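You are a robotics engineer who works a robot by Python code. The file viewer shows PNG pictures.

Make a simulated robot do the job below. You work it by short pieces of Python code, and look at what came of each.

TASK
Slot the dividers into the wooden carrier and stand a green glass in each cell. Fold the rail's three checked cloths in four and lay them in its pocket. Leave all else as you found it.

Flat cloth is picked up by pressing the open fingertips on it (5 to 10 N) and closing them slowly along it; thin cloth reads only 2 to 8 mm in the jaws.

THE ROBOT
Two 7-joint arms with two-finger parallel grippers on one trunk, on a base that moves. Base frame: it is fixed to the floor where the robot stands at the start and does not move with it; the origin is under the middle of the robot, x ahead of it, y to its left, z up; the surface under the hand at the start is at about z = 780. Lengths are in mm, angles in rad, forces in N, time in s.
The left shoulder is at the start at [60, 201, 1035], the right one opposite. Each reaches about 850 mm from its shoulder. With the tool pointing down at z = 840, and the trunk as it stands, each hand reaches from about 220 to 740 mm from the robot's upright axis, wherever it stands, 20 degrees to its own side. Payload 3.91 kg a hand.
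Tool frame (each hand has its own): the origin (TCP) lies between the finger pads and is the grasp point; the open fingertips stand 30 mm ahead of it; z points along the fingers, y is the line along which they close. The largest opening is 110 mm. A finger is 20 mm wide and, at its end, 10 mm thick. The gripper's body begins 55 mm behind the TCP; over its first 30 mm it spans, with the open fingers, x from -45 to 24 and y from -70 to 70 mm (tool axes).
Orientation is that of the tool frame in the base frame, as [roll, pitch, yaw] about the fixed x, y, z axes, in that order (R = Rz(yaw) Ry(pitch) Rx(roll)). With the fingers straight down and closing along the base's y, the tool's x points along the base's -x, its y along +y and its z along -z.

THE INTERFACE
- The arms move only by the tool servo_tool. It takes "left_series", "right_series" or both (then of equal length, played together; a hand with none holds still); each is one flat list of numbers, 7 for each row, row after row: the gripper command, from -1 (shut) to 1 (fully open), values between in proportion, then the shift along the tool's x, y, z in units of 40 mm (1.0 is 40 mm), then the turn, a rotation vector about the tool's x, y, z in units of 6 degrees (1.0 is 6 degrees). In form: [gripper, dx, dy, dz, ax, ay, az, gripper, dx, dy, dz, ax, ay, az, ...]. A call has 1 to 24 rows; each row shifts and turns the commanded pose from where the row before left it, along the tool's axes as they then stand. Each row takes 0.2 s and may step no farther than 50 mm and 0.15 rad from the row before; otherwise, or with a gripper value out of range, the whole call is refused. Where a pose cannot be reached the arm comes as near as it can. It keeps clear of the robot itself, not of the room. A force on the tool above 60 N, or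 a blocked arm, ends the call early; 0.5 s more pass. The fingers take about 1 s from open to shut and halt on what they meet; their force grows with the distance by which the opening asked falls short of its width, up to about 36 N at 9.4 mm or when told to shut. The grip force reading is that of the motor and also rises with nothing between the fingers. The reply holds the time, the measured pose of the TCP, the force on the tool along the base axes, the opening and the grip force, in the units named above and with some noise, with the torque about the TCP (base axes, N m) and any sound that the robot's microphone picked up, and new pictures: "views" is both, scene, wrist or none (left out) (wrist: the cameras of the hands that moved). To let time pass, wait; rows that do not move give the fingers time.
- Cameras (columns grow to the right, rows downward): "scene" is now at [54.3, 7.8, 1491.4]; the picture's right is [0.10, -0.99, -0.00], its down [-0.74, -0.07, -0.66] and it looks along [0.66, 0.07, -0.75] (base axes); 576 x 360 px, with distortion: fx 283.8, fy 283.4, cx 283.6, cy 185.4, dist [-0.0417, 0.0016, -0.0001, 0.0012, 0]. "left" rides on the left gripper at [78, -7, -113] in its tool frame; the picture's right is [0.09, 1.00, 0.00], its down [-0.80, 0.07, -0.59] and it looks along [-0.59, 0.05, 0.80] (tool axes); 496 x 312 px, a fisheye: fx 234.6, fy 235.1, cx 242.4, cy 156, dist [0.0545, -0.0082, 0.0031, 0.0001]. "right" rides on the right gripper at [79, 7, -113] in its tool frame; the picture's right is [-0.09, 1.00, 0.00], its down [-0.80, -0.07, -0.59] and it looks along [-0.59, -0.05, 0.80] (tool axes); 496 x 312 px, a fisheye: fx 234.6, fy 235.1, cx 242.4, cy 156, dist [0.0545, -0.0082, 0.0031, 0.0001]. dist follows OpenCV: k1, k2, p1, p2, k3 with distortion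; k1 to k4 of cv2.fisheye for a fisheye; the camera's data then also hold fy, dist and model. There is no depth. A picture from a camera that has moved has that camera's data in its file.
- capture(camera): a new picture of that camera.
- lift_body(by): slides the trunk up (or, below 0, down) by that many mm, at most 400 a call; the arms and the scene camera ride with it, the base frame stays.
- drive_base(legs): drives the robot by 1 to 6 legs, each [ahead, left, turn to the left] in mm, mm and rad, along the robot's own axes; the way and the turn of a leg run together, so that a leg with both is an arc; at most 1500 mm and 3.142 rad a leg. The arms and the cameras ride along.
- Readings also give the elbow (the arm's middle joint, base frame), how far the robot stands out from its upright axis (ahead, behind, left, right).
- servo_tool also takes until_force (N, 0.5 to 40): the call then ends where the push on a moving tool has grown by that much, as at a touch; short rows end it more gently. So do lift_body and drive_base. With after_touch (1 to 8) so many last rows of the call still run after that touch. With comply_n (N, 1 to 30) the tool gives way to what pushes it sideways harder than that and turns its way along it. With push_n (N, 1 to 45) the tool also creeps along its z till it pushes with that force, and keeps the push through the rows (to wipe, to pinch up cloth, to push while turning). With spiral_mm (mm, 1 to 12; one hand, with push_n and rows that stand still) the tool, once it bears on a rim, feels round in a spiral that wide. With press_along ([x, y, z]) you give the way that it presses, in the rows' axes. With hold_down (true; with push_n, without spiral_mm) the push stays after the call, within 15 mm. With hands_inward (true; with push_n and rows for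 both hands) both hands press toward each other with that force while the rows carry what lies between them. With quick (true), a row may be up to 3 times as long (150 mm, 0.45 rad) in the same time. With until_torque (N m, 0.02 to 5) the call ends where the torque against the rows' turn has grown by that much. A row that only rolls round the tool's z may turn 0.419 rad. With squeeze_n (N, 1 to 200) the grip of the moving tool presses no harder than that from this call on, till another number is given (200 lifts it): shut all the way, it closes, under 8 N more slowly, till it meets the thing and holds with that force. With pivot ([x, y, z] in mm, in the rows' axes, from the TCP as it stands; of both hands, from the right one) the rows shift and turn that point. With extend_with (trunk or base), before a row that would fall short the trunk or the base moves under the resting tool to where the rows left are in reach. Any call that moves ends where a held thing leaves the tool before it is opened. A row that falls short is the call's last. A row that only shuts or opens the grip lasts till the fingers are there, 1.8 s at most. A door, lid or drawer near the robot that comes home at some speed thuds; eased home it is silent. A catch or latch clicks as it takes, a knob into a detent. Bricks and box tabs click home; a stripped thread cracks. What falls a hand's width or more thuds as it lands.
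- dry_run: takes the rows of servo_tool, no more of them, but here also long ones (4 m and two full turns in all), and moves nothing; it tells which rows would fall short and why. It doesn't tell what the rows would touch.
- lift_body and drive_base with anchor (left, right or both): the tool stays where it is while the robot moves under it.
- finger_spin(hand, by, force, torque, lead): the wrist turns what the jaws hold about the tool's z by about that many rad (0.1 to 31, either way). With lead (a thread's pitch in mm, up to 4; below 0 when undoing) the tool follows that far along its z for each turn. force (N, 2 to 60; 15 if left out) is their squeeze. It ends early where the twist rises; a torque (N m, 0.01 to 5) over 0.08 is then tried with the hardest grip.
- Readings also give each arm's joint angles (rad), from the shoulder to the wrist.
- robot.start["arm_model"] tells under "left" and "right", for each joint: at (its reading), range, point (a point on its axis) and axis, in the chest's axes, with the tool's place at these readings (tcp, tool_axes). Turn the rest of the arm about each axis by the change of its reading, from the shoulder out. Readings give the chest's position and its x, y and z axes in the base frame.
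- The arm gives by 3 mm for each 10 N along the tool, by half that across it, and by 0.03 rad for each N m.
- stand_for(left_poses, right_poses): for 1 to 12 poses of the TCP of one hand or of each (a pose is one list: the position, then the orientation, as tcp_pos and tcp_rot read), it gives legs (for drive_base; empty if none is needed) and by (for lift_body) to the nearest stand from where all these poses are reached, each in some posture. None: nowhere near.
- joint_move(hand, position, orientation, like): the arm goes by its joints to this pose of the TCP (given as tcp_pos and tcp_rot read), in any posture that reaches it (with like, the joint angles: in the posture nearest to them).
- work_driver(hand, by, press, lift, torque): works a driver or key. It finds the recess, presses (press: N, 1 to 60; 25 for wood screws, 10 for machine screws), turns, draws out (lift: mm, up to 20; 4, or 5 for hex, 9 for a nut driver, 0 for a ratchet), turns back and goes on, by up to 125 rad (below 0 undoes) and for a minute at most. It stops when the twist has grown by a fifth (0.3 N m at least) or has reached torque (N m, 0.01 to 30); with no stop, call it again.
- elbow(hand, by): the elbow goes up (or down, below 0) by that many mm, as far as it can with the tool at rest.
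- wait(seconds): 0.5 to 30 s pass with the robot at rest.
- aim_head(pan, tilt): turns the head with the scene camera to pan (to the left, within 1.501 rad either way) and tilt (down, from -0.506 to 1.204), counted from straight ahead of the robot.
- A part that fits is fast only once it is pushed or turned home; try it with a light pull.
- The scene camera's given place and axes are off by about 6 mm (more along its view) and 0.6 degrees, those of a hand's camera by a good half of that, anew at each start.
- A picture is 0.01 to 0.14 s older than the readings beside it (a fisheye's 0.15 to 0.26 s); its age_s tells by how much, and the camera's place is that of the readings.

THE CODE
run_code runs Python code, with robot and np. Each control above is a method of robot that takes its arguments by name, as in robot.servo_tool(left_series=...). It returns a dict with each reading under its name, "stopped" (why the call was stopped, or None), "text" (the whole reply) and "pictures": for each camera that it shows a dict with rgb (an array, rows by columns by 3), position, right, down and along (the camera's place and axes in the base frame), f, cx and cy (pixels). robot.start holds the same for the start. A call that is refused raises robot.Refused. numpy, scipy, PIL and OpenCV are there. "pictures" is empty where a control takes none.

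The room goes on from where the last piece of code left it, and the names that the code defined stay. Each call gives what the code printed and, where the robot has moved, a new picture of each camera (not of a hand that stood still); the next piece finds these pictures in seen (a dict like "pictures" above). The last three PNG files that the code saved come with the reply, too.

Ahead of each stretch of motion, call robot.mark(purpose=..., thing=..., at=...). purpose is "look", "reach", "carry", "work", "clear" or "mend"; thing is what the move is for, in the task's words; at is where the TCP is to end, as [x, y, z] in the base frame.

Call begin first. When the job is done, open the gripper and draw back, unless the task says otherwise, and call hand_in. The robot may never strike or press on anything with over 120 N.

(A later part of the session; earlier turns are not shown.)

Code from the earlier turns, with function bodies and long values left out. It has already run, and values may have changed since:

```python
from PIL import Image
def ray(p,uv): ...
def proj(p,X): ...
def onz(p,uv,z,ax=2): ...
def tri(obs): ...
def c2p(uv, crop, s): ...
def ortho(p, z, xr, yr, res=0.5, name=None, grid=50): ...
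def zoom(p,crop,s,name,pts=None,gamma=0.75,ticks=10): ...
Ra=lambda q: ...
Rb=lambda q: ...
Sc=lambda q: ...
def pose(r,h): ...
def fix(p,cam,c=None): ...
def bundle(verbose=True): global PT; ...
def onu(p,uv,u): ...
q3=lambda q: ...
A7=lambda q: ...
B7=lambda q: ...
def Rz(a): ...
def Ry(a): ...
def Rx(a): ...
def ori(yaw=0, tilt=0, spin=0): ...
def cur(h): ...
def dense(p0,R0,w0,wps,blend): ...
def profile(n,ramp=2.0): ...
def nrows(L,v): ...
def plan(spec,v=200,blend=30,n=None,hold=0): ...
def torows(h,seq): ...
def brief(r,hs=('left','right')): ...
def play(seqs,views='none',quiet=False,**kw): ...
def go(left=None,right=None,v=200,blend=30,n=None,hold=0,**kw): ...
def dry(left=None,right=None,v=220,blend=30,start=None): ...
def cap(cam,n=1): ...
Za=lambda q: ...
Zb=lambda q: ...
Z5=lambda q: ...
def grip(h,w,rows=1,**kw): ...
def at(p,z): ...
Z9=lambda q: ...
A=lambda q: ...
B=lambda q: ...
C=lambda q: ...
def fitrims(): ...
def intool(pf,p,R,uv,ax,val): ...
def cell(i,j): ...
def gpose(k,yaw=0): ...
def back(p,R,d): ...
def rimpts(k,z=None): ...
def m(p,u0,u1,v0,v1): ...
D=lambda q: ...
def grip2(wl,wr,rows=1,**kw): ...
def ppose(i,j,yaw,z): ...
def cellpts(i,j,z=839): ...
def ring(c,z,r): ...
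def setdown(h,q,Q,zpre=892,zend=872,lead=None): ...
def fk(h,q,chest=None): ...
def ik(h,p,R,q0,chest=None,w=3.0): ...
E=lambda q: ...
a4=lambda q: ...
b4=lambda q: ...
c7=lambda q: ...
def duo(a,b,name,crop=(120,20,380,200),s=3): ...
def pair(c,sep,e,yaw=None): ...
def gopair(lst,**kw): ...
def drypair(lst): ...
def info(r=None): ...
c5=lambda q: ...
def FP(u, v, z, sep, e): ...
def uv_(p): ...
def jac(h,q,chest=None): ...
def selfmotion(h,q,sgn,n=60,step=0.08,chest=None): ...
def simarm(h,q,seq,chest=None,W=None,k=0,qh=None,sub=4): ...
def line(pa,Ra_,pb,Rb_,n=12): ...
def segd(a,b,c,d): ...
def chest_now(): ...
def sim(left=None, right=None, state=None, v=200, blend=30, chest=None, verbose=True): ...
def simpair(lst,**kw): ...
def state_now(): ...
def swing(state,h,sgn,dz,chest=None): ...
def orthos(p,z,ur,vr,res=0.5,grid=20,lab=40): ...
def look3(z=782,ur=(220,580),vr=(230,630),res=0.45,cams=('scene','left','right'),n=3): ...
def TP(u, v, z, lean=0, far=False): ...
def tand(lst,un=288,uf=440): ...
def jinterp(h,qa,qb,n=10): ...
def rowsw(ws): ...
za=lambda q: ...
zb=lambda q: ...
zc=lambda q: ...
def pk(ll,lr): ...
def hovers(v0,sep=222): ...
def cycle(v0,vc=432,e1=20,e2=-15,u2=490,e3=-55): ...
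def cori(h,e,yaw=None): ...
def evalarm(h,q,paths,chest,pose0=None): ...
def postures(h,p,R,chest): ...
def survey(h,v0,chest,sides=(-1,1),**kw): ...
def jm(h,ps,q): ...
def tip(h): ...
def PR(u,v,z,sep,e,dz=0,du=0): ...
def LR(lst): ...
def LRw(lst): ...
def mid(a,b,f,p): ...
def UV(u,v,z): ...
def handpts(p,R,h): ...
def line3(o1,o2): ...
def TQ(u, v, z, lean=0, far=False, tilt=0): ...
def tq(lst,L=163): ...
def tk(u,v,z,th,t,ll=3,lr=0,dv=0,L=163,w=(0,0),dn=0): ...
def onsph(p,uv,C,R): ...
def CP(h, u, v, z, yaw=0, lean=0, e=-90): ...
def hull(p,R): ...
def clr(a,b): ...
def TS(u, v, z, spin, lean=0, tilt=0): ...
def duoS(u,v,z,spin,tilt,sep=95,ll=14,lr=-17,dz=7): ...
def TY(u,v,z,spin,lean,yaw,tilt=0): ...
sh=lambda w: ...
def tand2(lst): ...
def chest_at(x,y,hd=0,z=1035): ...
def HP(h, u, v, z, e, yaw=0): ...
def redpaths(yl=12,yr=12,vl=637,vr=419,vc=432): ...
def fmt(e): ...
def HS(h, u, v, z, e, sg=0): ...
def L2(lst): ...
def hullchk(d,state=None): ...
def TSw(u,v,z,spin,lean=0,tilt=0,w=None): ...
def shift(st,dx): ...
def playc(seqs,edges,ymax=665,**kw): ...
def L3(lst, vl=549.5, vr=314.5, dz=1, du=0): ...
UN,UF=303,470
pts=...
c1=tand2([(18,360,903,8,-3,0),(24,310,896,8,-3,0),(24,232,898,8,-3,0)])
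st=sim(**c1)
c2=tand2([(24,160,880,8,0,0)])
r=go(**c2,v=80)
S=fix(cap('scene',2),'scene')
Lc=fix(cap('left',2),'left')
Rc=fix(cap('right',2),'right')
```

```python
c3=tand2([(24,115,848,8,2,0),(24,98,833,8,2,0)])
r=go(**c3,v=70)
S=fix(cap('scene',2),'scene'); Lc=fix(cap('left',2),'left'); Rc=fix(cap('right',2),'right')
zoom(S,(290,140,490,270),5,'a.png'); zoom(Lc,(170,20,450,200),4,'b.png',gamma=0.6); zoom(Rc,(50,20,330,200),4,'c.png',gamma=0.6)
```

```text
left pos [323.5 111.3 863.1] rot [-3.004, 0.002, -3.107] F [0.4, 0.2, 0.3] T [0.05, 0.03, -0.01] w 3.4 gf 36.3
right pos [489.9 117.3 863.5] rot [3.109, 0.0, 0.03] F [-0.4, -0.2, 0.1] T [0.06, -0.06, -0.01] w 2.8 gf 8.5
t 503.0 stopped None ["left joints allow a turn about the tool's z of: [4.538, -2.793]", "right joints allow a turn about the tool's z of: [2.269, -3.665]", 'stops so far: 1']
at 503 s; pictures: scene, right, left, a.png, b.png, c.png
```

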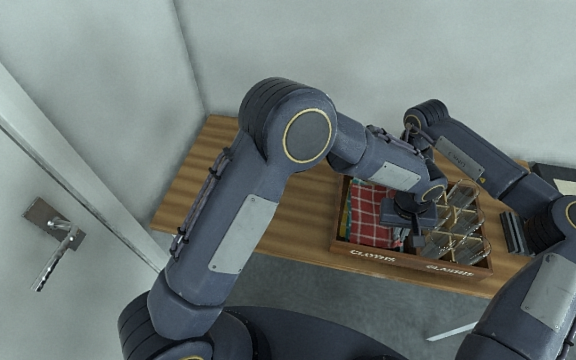

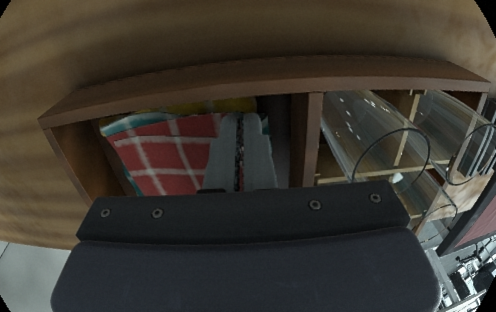

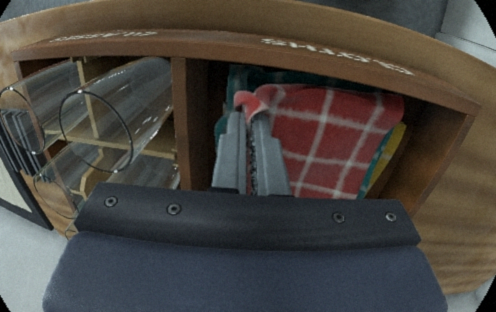

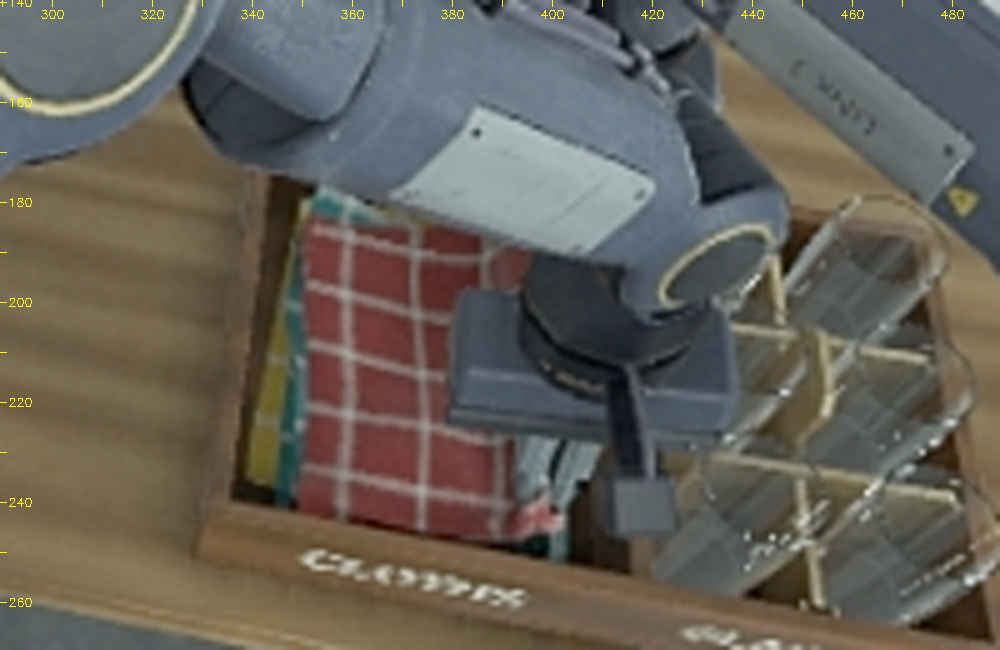

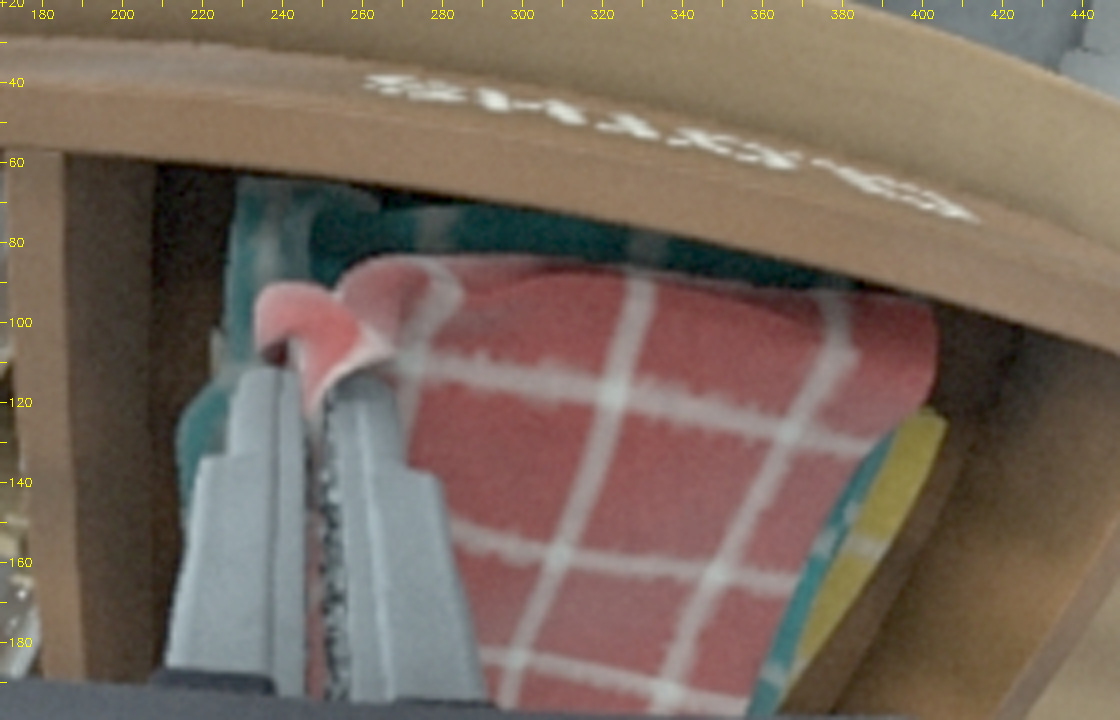

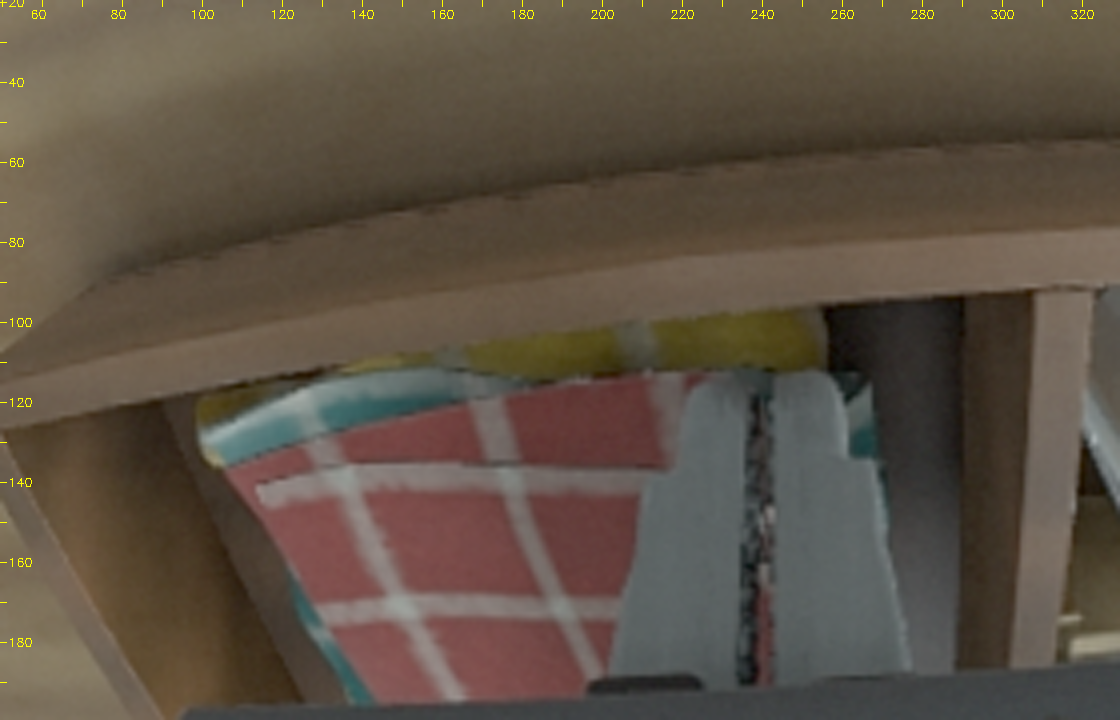

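```python
S=fix(cap('scene',6),'scene'); Lc=fix(cap('left',8),'left'); Rc=fix(cap('right',8),'right')
zoom(Lc,(220,65,420,165),6,'b.png',gamma=0.5); zoom(S,(335,175,415,260),11,'a.png',gamma=0.6); zoom(Rc,(85,95,285,195),6,'c.png',gamma=0.5)
pts={'s1x5':[(S,(358,235)),(Lc,(367.5,127))],'s2x5':[(S,(373.7,237.5)),(Lc,(323,119))],'s3x5':[(S,(389,239.5)),(Lc,(272.5,109))],'s1x4':[(S,(358.3,222.3)),(Lc,(348.5,163.5))],'s2x4':[(S,(373.8,225.5)),(Lc,(309.5,158.5))],
's1x3':[(S,(359,210.7)),(Lc,(336,192))],'s2x3':[(S,(374,214.5)),(Lc,(298.5,184.5))],'s1x1':[(S,(358.8,187)),(Rc,(136.5,139.5))],'s2x1':[(S,(372.7,190.5)),(Rc,(177.5,139.3))],'s1x2':[(S,(359,198.7)),(Rc,(149,171))],'s2x2':[(S,(373.3,202.5)),(Rc,(190,171.7))]}
for k,o in pts.items():
    X_,e=tri(o); print(k,uv_(X_).round(1),e)
```

```text
s1x5 [321.6 187.2 812.6] [0.16, 0.53]
s2x5 [319.5 148.8 818.4] [0.12, 0.43]
s3x5 [318.2 111.7 822. ] [0.46, 1.64]
s1x4 [363.3 187.4 805.2] [0.17, 0.52]
s2x4 [357.  148.5 815.1] [0.43, 1.38]
s1x3 [399.5 187.8 805. ] [0.04, 0.11]
s2x3 [393.6 147.8 808.7] [0.07, 0.21]
s1x1 [477.9 193.7 807.5] [0.04, 0.12]
s2x1 [473.4 154.8 808.5] [0.37, 1.18]
s1x2 [439.8 192.4 805.9] [0.9, 2.52]
s2x2 [434.6 152.2 805.8] [0.72, 2.01]
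at 503 s; pictures: b.png, a.png, c.png
```

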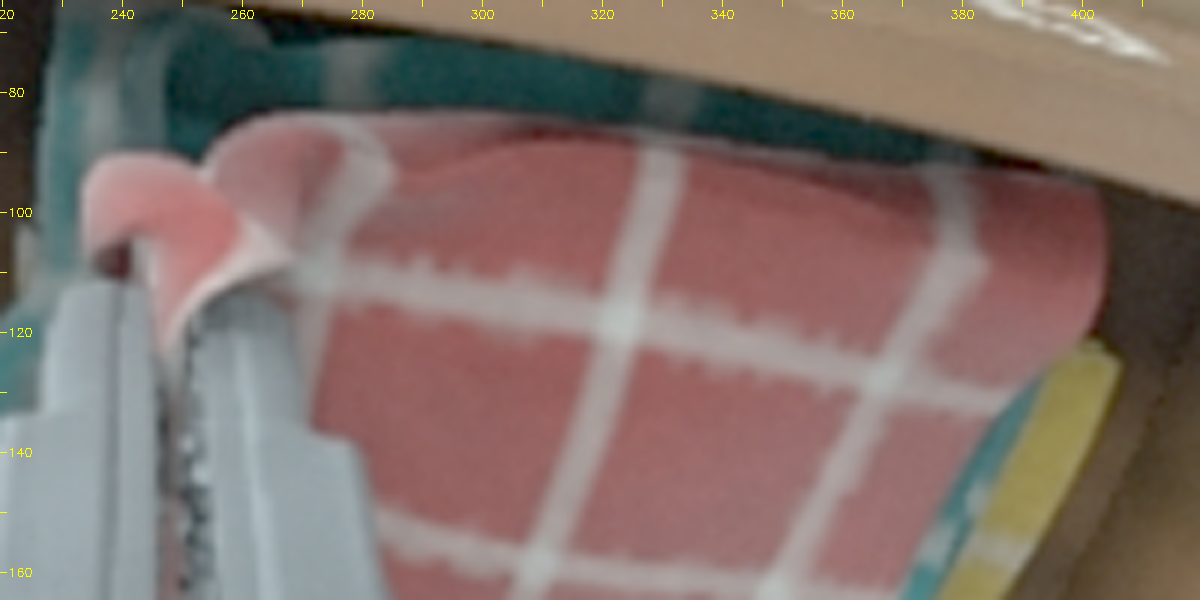

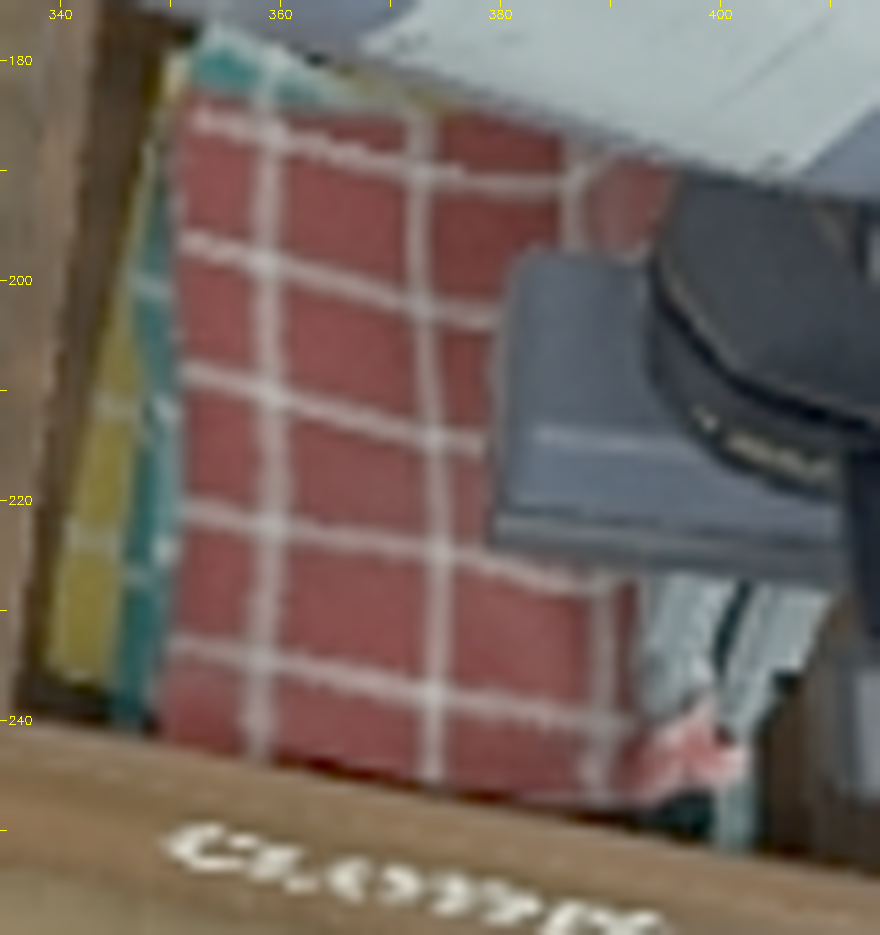

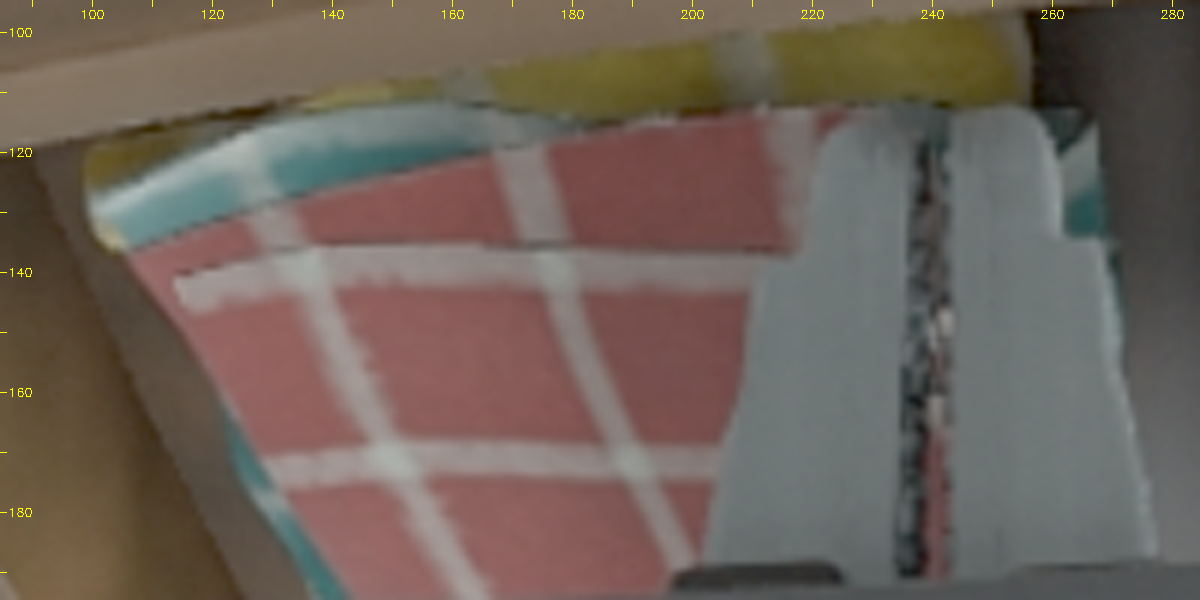

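```python
dn=dict(left=[TP(UN+24,95.5,824,8)+(0,)],right=[TP(UF+24,98.5,817,2,True)+(0,)])
robot.mark(purpose='carry',thing='red checked cloth (set down in the pocket)',at=dn['left'][-1][0].round().tolist())
r=go(**dn,v=50)
out=tand2([(24,86,828,8,5,18),(24,86,872,8,3,18),(24,105,940,10,-4,18)])
robot.mark(purpose='clear',thing='red checked cloth',at=out['left'][-1][0].round().tolist())
if not r['stopped']:
    r=grip2(18,18)
    sim(**out,blend=12)
    r=go(**out,v=90,blend=12); info()
S=fix(cap('scene',3),'scene'); Lc=fix(cap('left',3),'left'); Rc=fix(cap('right',3),'right')
zoom(S,(290,140,490,270),5,'a.png'); zoom(Lc,(170,20,400,200),5,'b.png',gamma=0.6); zoom(Rc,(100,20,330,200),5,'c.png',gamma=0.6)
```

```text
left pos [323.5 111.4 853.7] rot [-3.004, 0.002, -3.107] F [0.2, -0.1, 0.2] T [0.06, 0.03, -0.01] w 3.4 gf 36.0
right pos [491.  116.1 847.2] rot [3.1, 0.0, 0.04] F [-0.3, -0.3, 0.1] T [0.05, -0.02, 0.0] w 2.8 gf 8.3
t 504.0 stopped None ["left joints allow a turn about the tool's z of: [4.538, -2.793]", "right joints allow a turn about the tool's z of: [2.269, -3.665]", 'stops so far: 1']
left pos [323.2 111.2 853.8] rot [-3.005, 0.0, -3.107] F [0.3, -0.1, 0.1] T [0.02, 0.05, -0.01] w 18.5 gf 0.1
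right pos [490.7 116.  846.2] rot [3.101, 0.002, 0.04] F [-0.3, -0.3, 0.2] T [0.06, -0.04, 0.0] w 17.6 gf 0.1
t 504.7 stopped None ["left joints allow a turn about the tool's z of: [4.538, -2.793]", "right joints allow a turn about the tool's z of: [2.269, -3.665]", 'stops so far: 1']
  l q [-0.67, 0.87, 0.18, 1.41, -0.31, 1.02, 1.02] minmargin 0.97 j2 E [172.0, 402.0, 1294.0] Ey[353,401] Ezmin 1245 Exmax 202 W [321.0, 156.0, 1172.0] dqmax 0.07 err 2
  r q [0.4, 1.15, 1.31, 1.17, 1.85, -1.7, 0.65] minmargin 0.31 j6 E [250.0, -86.0, 1123.0] Ey[-88,-86] Ezmin 1078 Exmax 260 W [489.0, 107.0, 1175.0] dqmax 0.05 err 2
  arms apart 117, rows 6
left pos [323.6 119.9 969.8] rot [-2.967, 0.002, -3.112] F [0.1, -0.2, -0.2] T [0.02, 0.0, 0.0] w 18.5 gf 0.0
right pos [490.5 120.9 970.8] rot [-3.07, -0.004, 0.033] F [-0.2, -0.1, -0.3] T [0.02, -0.04, -0.02] w 17.6 gf 0.0
t 507.2 stopped None ["left joints allow a turn about the tool's z of: [4.538, -2.793]", "right joints allow a turn about the tool's z of: [2.443, -3.665]", 'stops so far: 1']
J [-0.674, 0.866, 0.171, 1.405, -0.305, 1.018, 1.007] [0.4, 1.145, 1.311, 1.173, 1.848, -1.693, 0.654] E [170.0, 402.0, 1294.0] [248.0, -86.0, 1124.0] base [-91.8, 274.8, -0.014] out [690.0, 290.0, 300.0, 430.0] chest [-89.9, 277.5, 1033.5]
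at 507 s; pictures: scene, right, left, a.png, b.png, c.png
```

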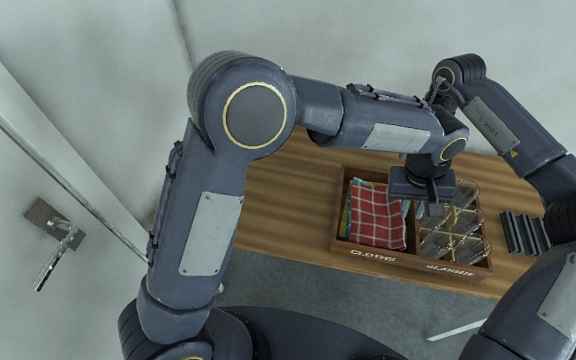

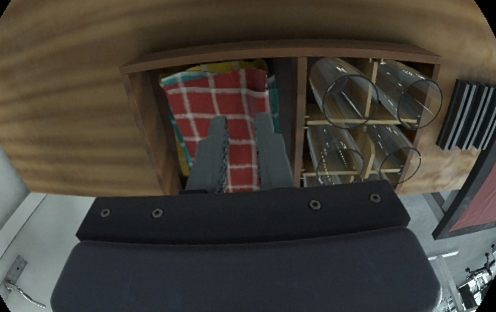

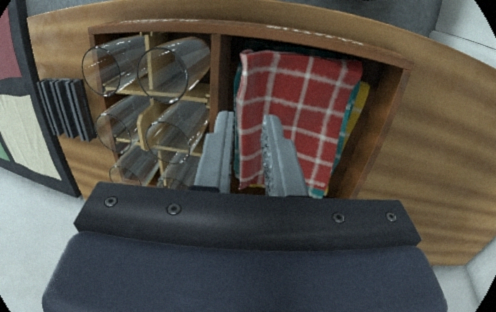

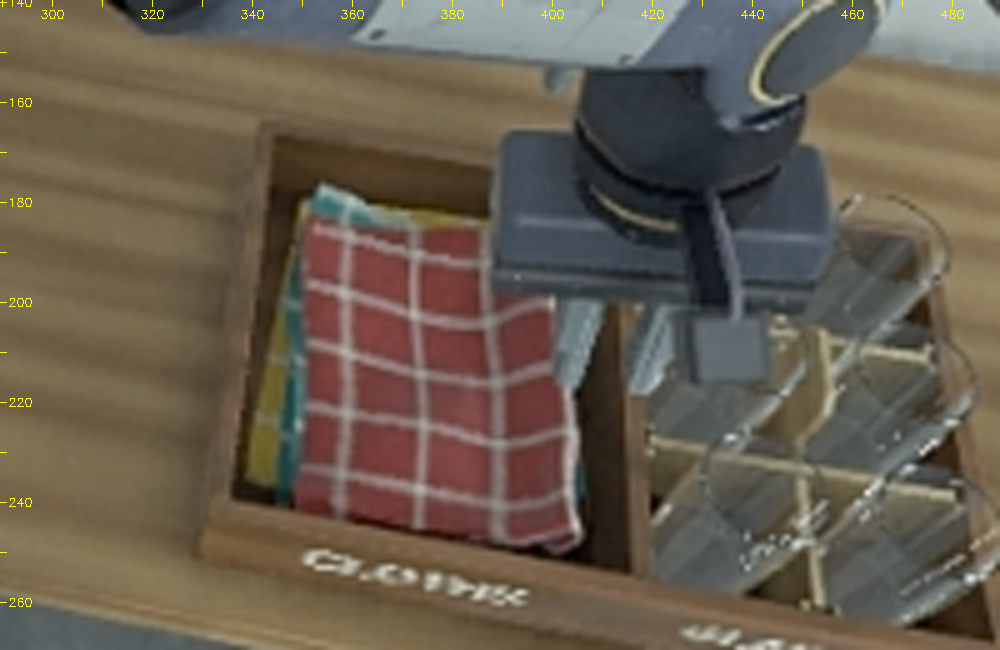

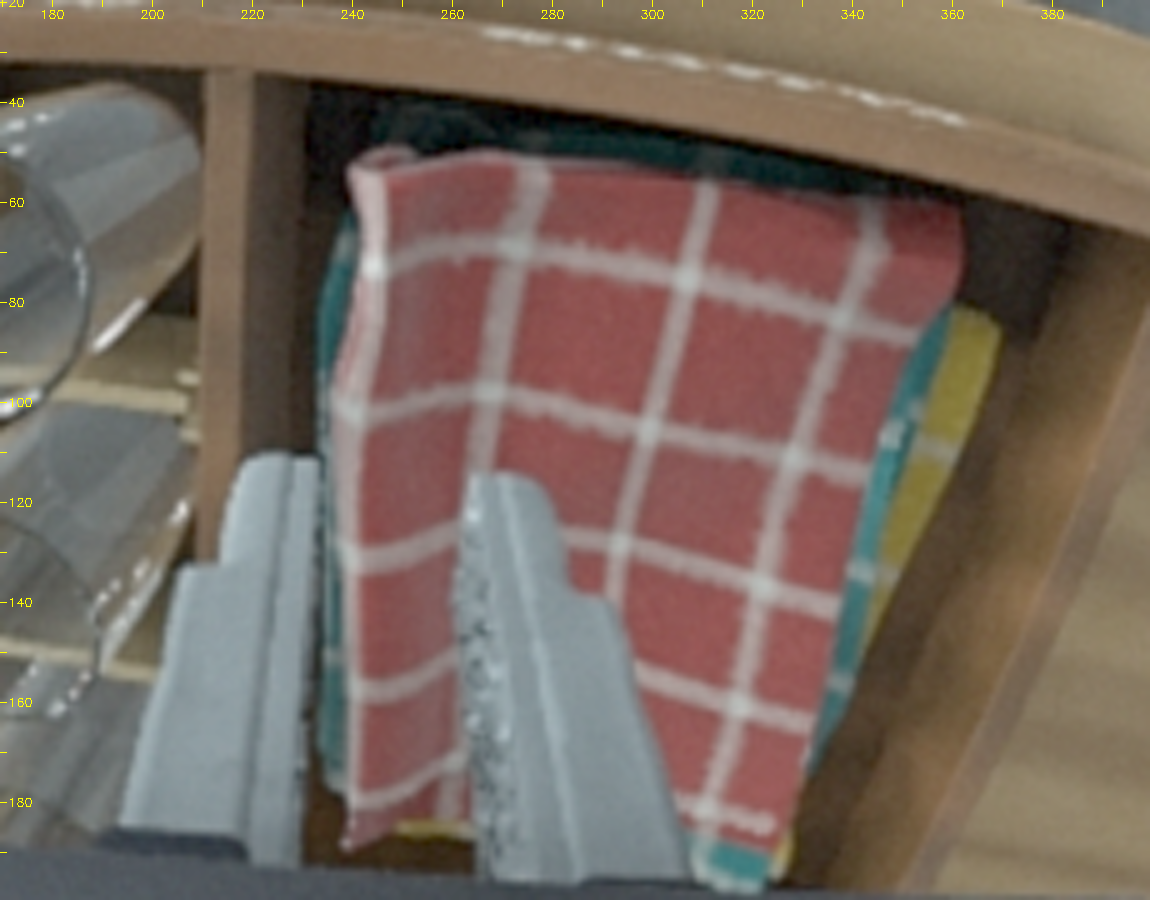

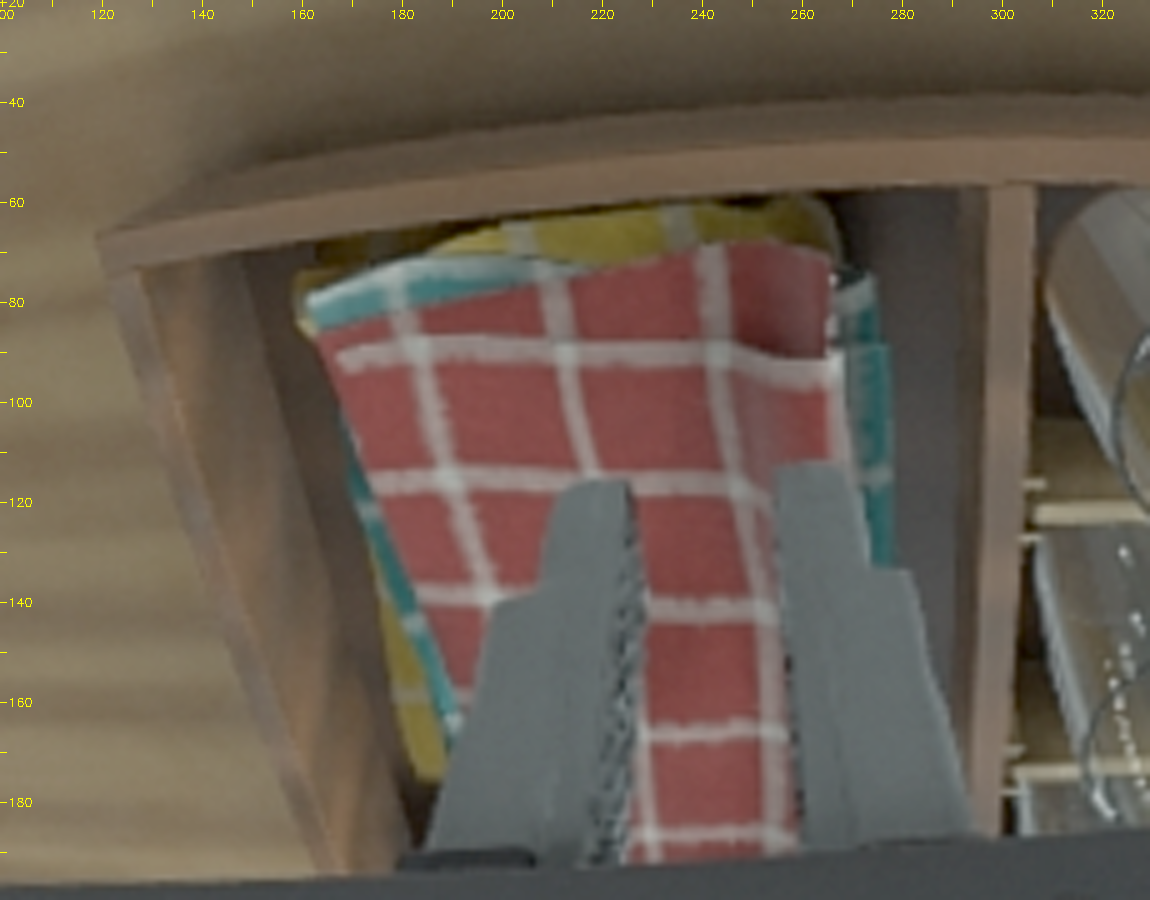

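```python
pts={'s4x5':[(S,(403.7,241)),(Lc,(244.5,73))],'s4x4':[(S,(404,225.3)),(Lc,(240,102))],'s3x5':[(S,(389,240.3)),(Lc,(273,69))],'s3x4':[(S,(389.3,228.5)),(Lc,(267.5,98))],
's2x5':[(S,(373.6,237.7)),(Lc,(307.5,75))],'s1x5':[(S,(358,235)),(Lc,(338,84))],'s2x4':[(S,(373.8,225.5)),(Lc,(299.5,105))],'s1x4':[(S,(358.3,222.3)),(Lc,(328.5,111.5))],
's4x1':[(Lc,(240.3,180)),(Rc,(266.5,94))],'s4hem':[(Lc,(239,189)),(Rc,(265.5,72))],'s1x1':[(Lc,(310.7,181.5)),(Rc,(183.3,89.7))],'s3x1':[(S,(387,191.8)),(Rc,(243.3,90.7))]}
for k,o in pts.items():
    X_,e=tri(o); print(k,uv_(X_).round(1),e)
Image.fromarray(orthos(Lc,810,(270,530),(30,270),0.3)).save('b.png'); Image.fromarray(orthos(Rc,810,(270,530),(30,270),0.3)).save('c.png')
```

```text
s4x5 [325.2  77.8 820.5] [1.38, 2.83]
s4x4 [352.9  82.1 845.6] [0.1, 0.21]
s3x5 [318.1 111.4 819.5] [0.05, 0.11]
s3x4 [355.5 109.4 814.1] [0.22, 0.46]
s2x5 [317.9 149.9 819.7] [0.26, 0.58]
s1x5 [322.9 187.7 811. ] [0.59, 1.28]
s2x4 [358.  148.8 811.9] [0.39, 0.83]
s1x4 [363.  187.7 804.4] [0.15, 0.32]
s4x1 [475.4  88.8 834.1] [0.34, 0.43]
s4hem [499.3  88.1 828.4] [0.08, 0.1]
s1x1 [478.6 193.3 806.7] [0.15, 0.17]
s3x1 [472.8 115.7 812.9] [0.19, 0.42]
at 507 s; pictures: b.png, c.png
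```

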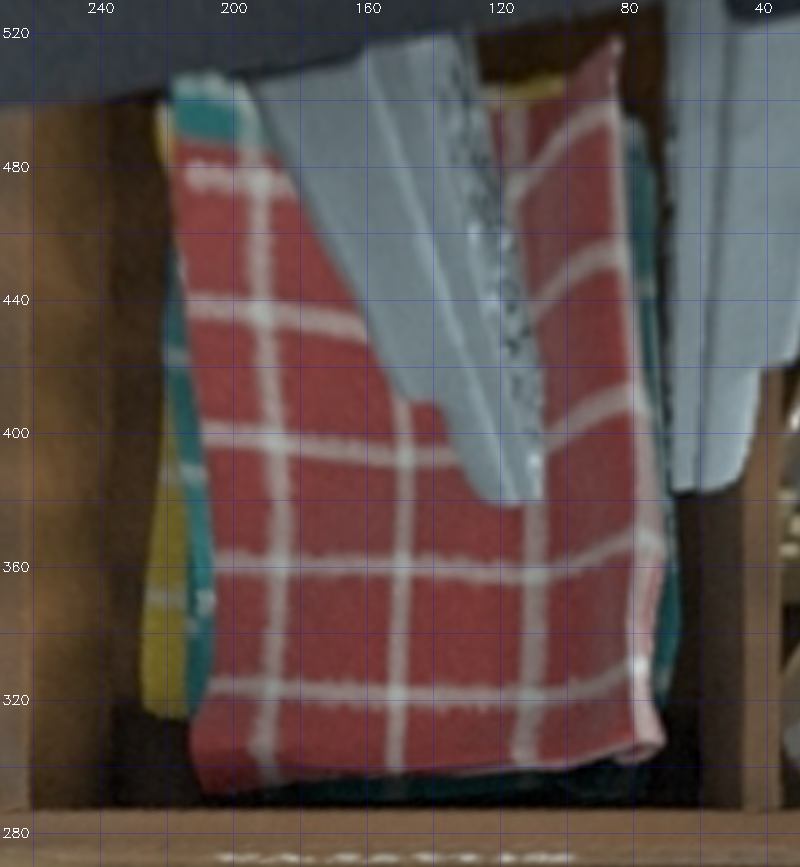

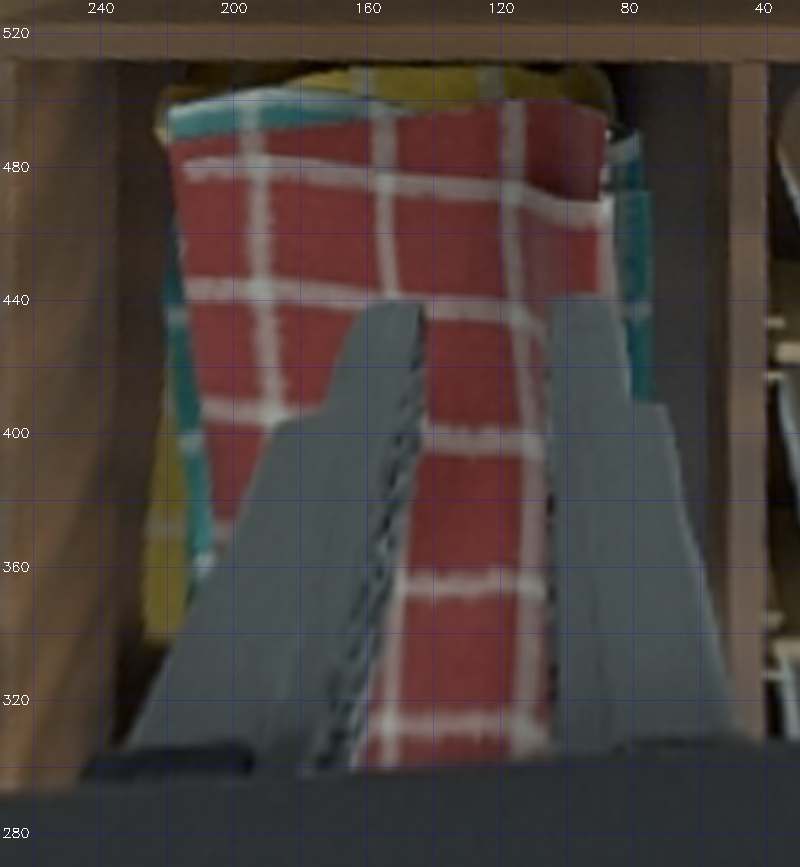

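```python
sm=dict(left=[TP(316,117,860,8)+(0,),TP(316,114,825,8)+(0,),TP(316,92,821,8)+(0,),TP(316,77,815,8)+(0,)],
        right=[TP(477,119,855,3,True)+(0,),TP(477,117,819,4,True)+(0,),TP(477,94,816,5,True)+(0,),TP(477,79,811,6,True)+(0,)])
sim(**sm,blend=10); hullchk(sm)
for h in sm:
    H=uv_(hull(*sm[h][-1][:2])); m=H[:,1]<45; print(h,'lowest over glasses',H[m,2].min().round())
r=dry(**sm)
if 'every row' in r['text']:
    robot.mark(purpose='work',thing='red checked cloth (smooth the folded edge flat)',at=sm['left'][-1][0].round().tolist())
    r=go(**sm,v=70,blend=10); info()
    S=fix(cap('scene',3),'scene'); Lc=fix(cap('left',3),'left'); Rc=fix(cap('right',3),'right')
    zoom(S,(290,140,490,270),5,'a.png'); zoom(Lc,(170,20,450,200),4,'b.png',gamma=0.6); zoom(Rc,(50,20,330,200),4,'c.png',gamma=0.6)
```

```text
l q [-0.71, 1.12, 0.11, 1.41, -0.36, 0.79, 1.09] minmargin 0.94 j2 E [200.0, 341.0, 1240.0] Ey[340,398] Ezmin 1239 Exmax 199 W [310.0, 120.0, 1049.0] dqmax 0.08 err 2
  r q [0.48, 1.27, 1.13, 1.35, 1.65, -1.54, 0.76] minmargin 0.33 j6 E [252.0, -100.0, 1077.0] Ey[-99,-82] Ezmin 1076 Exmax 261 W [472.0, 120.0, 1045.0] dqmax 0.07 err 2
  arms apart 114, rows 6
  hands clr min 65 at 3 / 6 vmax 206 umax 590 zmin 807
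left lowest over glasses 906.0
right lowest over glasses 901.0
every row is in reach
left pos [312.9  91.6 844.3] rot [-3.0, -0.004, -3.108] F [0.2, 0.1, 0.3] T [0.0, 0.03, -0.01] w 0.0 gf 25.2
right pos [473.4  99.  840.7] rot [3.042, -0.002, 0.033] F [-0.3, 0.4, 0.4] T [0.0, -0.03, 0.0] w 0.0 gf 28.2
t 510.2 stopped None ["left joints allow a turn about the tool's z of: [4.538, -2.793]", "right joints allow a turn about the tool's z of: [2.269, -3.665]", 'stops so far: 1']
J [-0.703, 1.122, 0.117, 1.414, -0.372, 0.787, 1.089] [0.482, 1.274, 1.136, 1.36, 1.641, -1.543, 0.763] E [200.0, 343.0, 1239.0] [251.0, -100.0, 1076.0] base [-91.8, 274.8, -0.014] out [670.0, 290.0, 300.0, 450.0] chest [-89.9, 277.4, 1033.6]
at 510 s; pictures: scene, right, left, a.png, b.png, c.png
```

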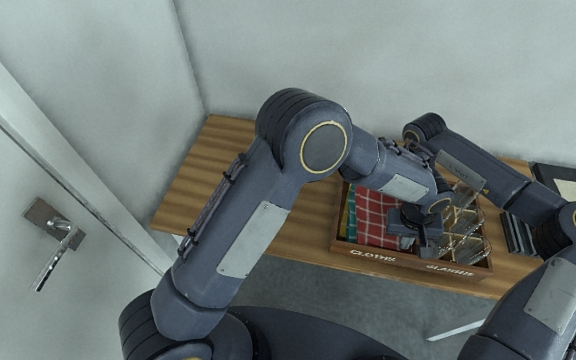

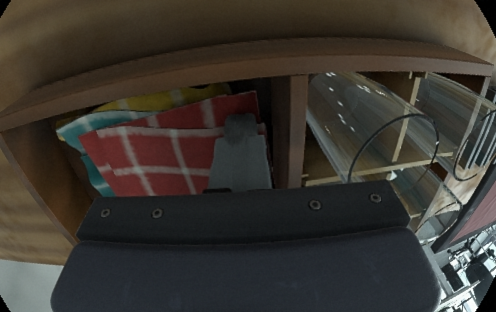

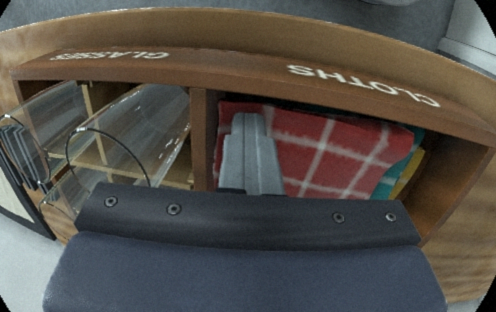

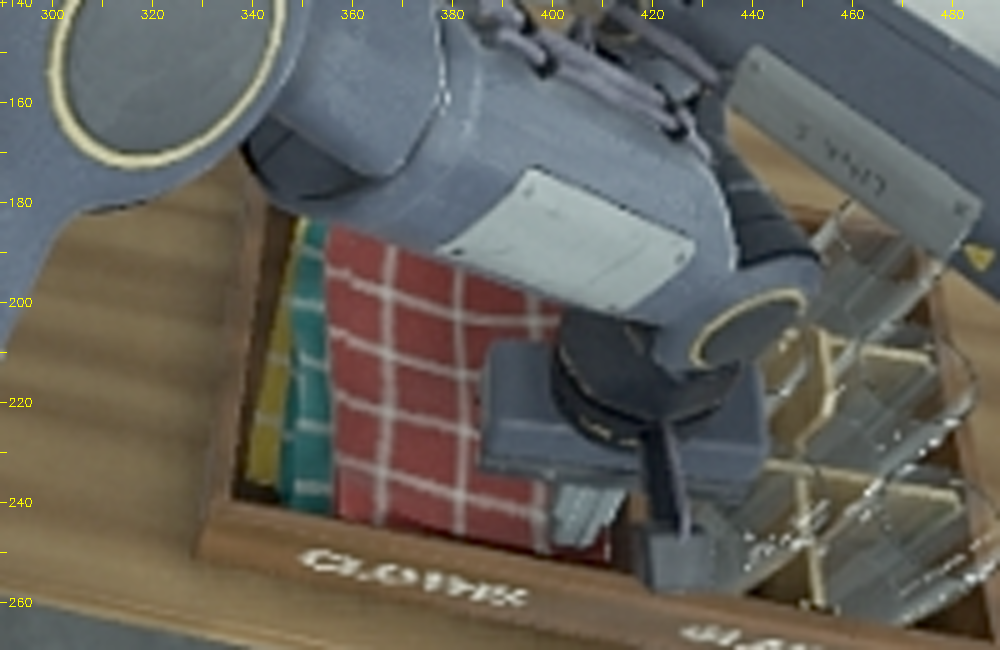

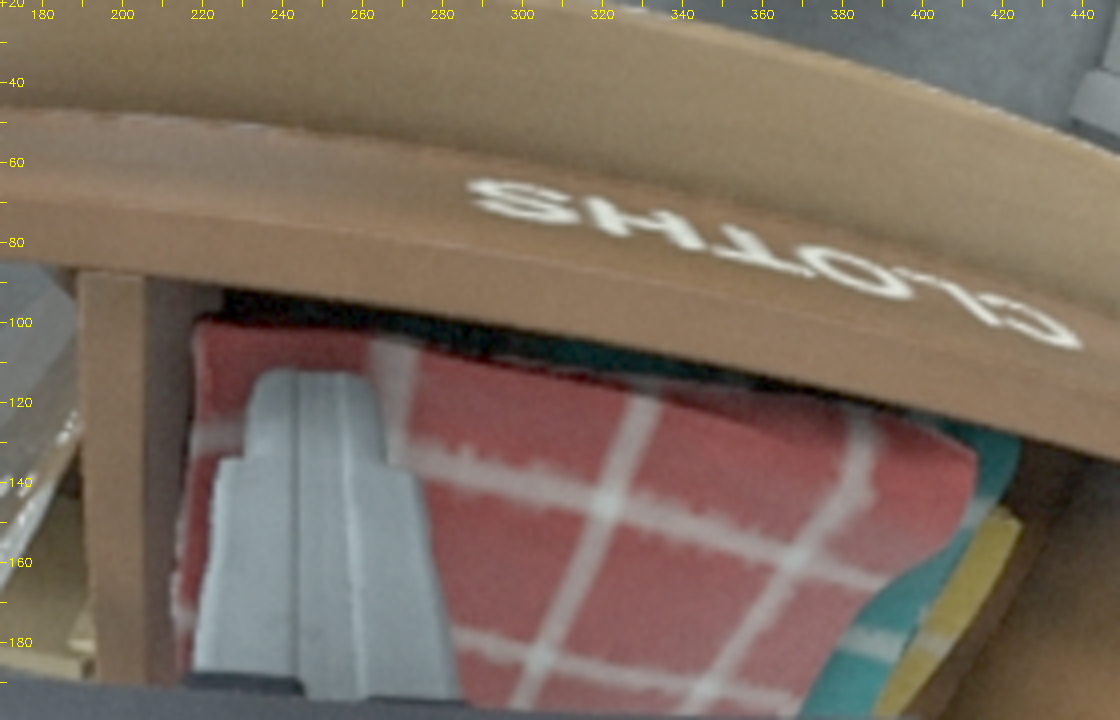

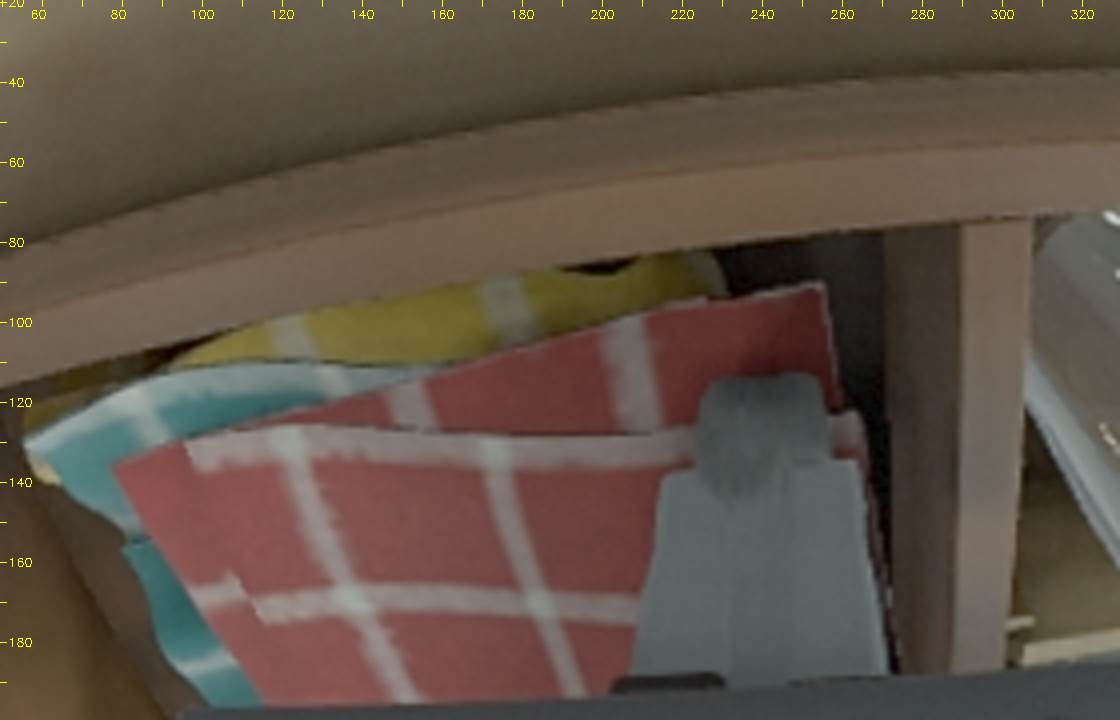

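```python
pr=dict(left=[TP(316,77,807,8)+(0,)],right=[TP(477,79,803,6,True)+(0,)])
robot.mark(purpose='work',thing='red checked cloth (pat the fold)',at=pr['left'][-1][0].round().tolist())
r=go(**pr,v=25,until_force=4)
upw=dict(left=[TP(316,79,870,8)+(0,),TP(312,150,950,8)+(50,)],right=[TP(477,81,868,5,True)+(0,),TP(480,150,950,-2,True)+(50,)])
sim(**upw,blend=25); hullchk(upw)
robot.mark(purpose='clear',thing='red checked cloth',at=upw['left'][-1][0].round().tolist())
r=go(**upw,v=130,blend=25); info()
S=fix(cap('scene',3),'scene'); Lc=fix(cap('left',4),'left'); Rc=fix(cap('right',4),'right')
zoom(S,(310,140,510,285),5,'a.png'); zoom(Lc,(140,20,370,200),5,'b.png',gamma=0.6); zoom(Rc,(140,20,370,200),5,'c.png',gamma=0.6)
```

```text
left pos [312.9  91.6 836.8] rot [-3.0, -0.004, -3.108] F [0.2, -0.1, 0.5] T [0.01, 0.02, 0.01] w 0.0 gf 24.8
right pos [473.9  98.2 832.8] rot [3.033, 0.005, 0.033] F [-0.5, 0.4, 0.7] T [-0.01, 0.0, -0.01] w 0.0 gf 27.6
t 511.1 stopped None ["left joints allow a turn about the tool's z of: [4.538, -2.793]", "right joints allow a turn about the tool's z of: [2.269, -3.665]", 'stops so far: 1']
  l q [-0.64, 0.75, 0.17, 1.55, -0.32, 1.02, 1.0] minmargin 0.95 j2 E [154.0, 433.0, 1314.0] Ey[344,433] Ezmin 1241 Exmax 200 W [304.0, 193.0, 1184.0] dqmax 0.08 err 2
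  r q [0.31, 1.15, 1.3, 1.21, 1.85, -1.72, 0.77] minmargin 0.29 j6 E [259.0, -62.0, 1132.0] Ey[-99,-61] Ezmin 1077 Exmax 259 W [474.0, 158.0, 1186.0] dqmax 0.05 err 2
  arms apart 114, rows 7
  hands clr min 65 at 0 / 7 vmax 240 umax 580 zmin 812
left pos [305.5 164.3 979.8] rot [-3.002, 0.004, -3.107] F [0.1, -0.2, -0.2] T [0.02, 0.02, -0.01] w 50.1 gf 0.1
right pos [473.6 164.8 979.2] rot [-3.112, 0.0, 0.033] F [0.0, 0.0, -0.1] T [0.01, -0.02, -0.01] w 50.4 gf 0.1
t 514.1 stopped None ["left joints allow a turn about the tool's z of: [4.538, -2.967]", "right joints allow a turn about the tool's z of: [2.269, -3.665]", 'stops so far: 1']
J [-0.654, 0.742, 0.155, 1.559, -0.311, 1.011, 1.005] [0.309, 1.14, 1.29, 1.215, 1.854, -1.714, 0.773] E [150.0, 433.0, 1316.0] [257.0, -62.0, 1134.0] base [-91.8, 274.8, -0.014] out [670.0, 290.0, 300.0, 410.0] chest [-90.0, 277.7, 1033.7]
at 514 s; pictures: scene, right, left, a.png, b.png, c.png
```

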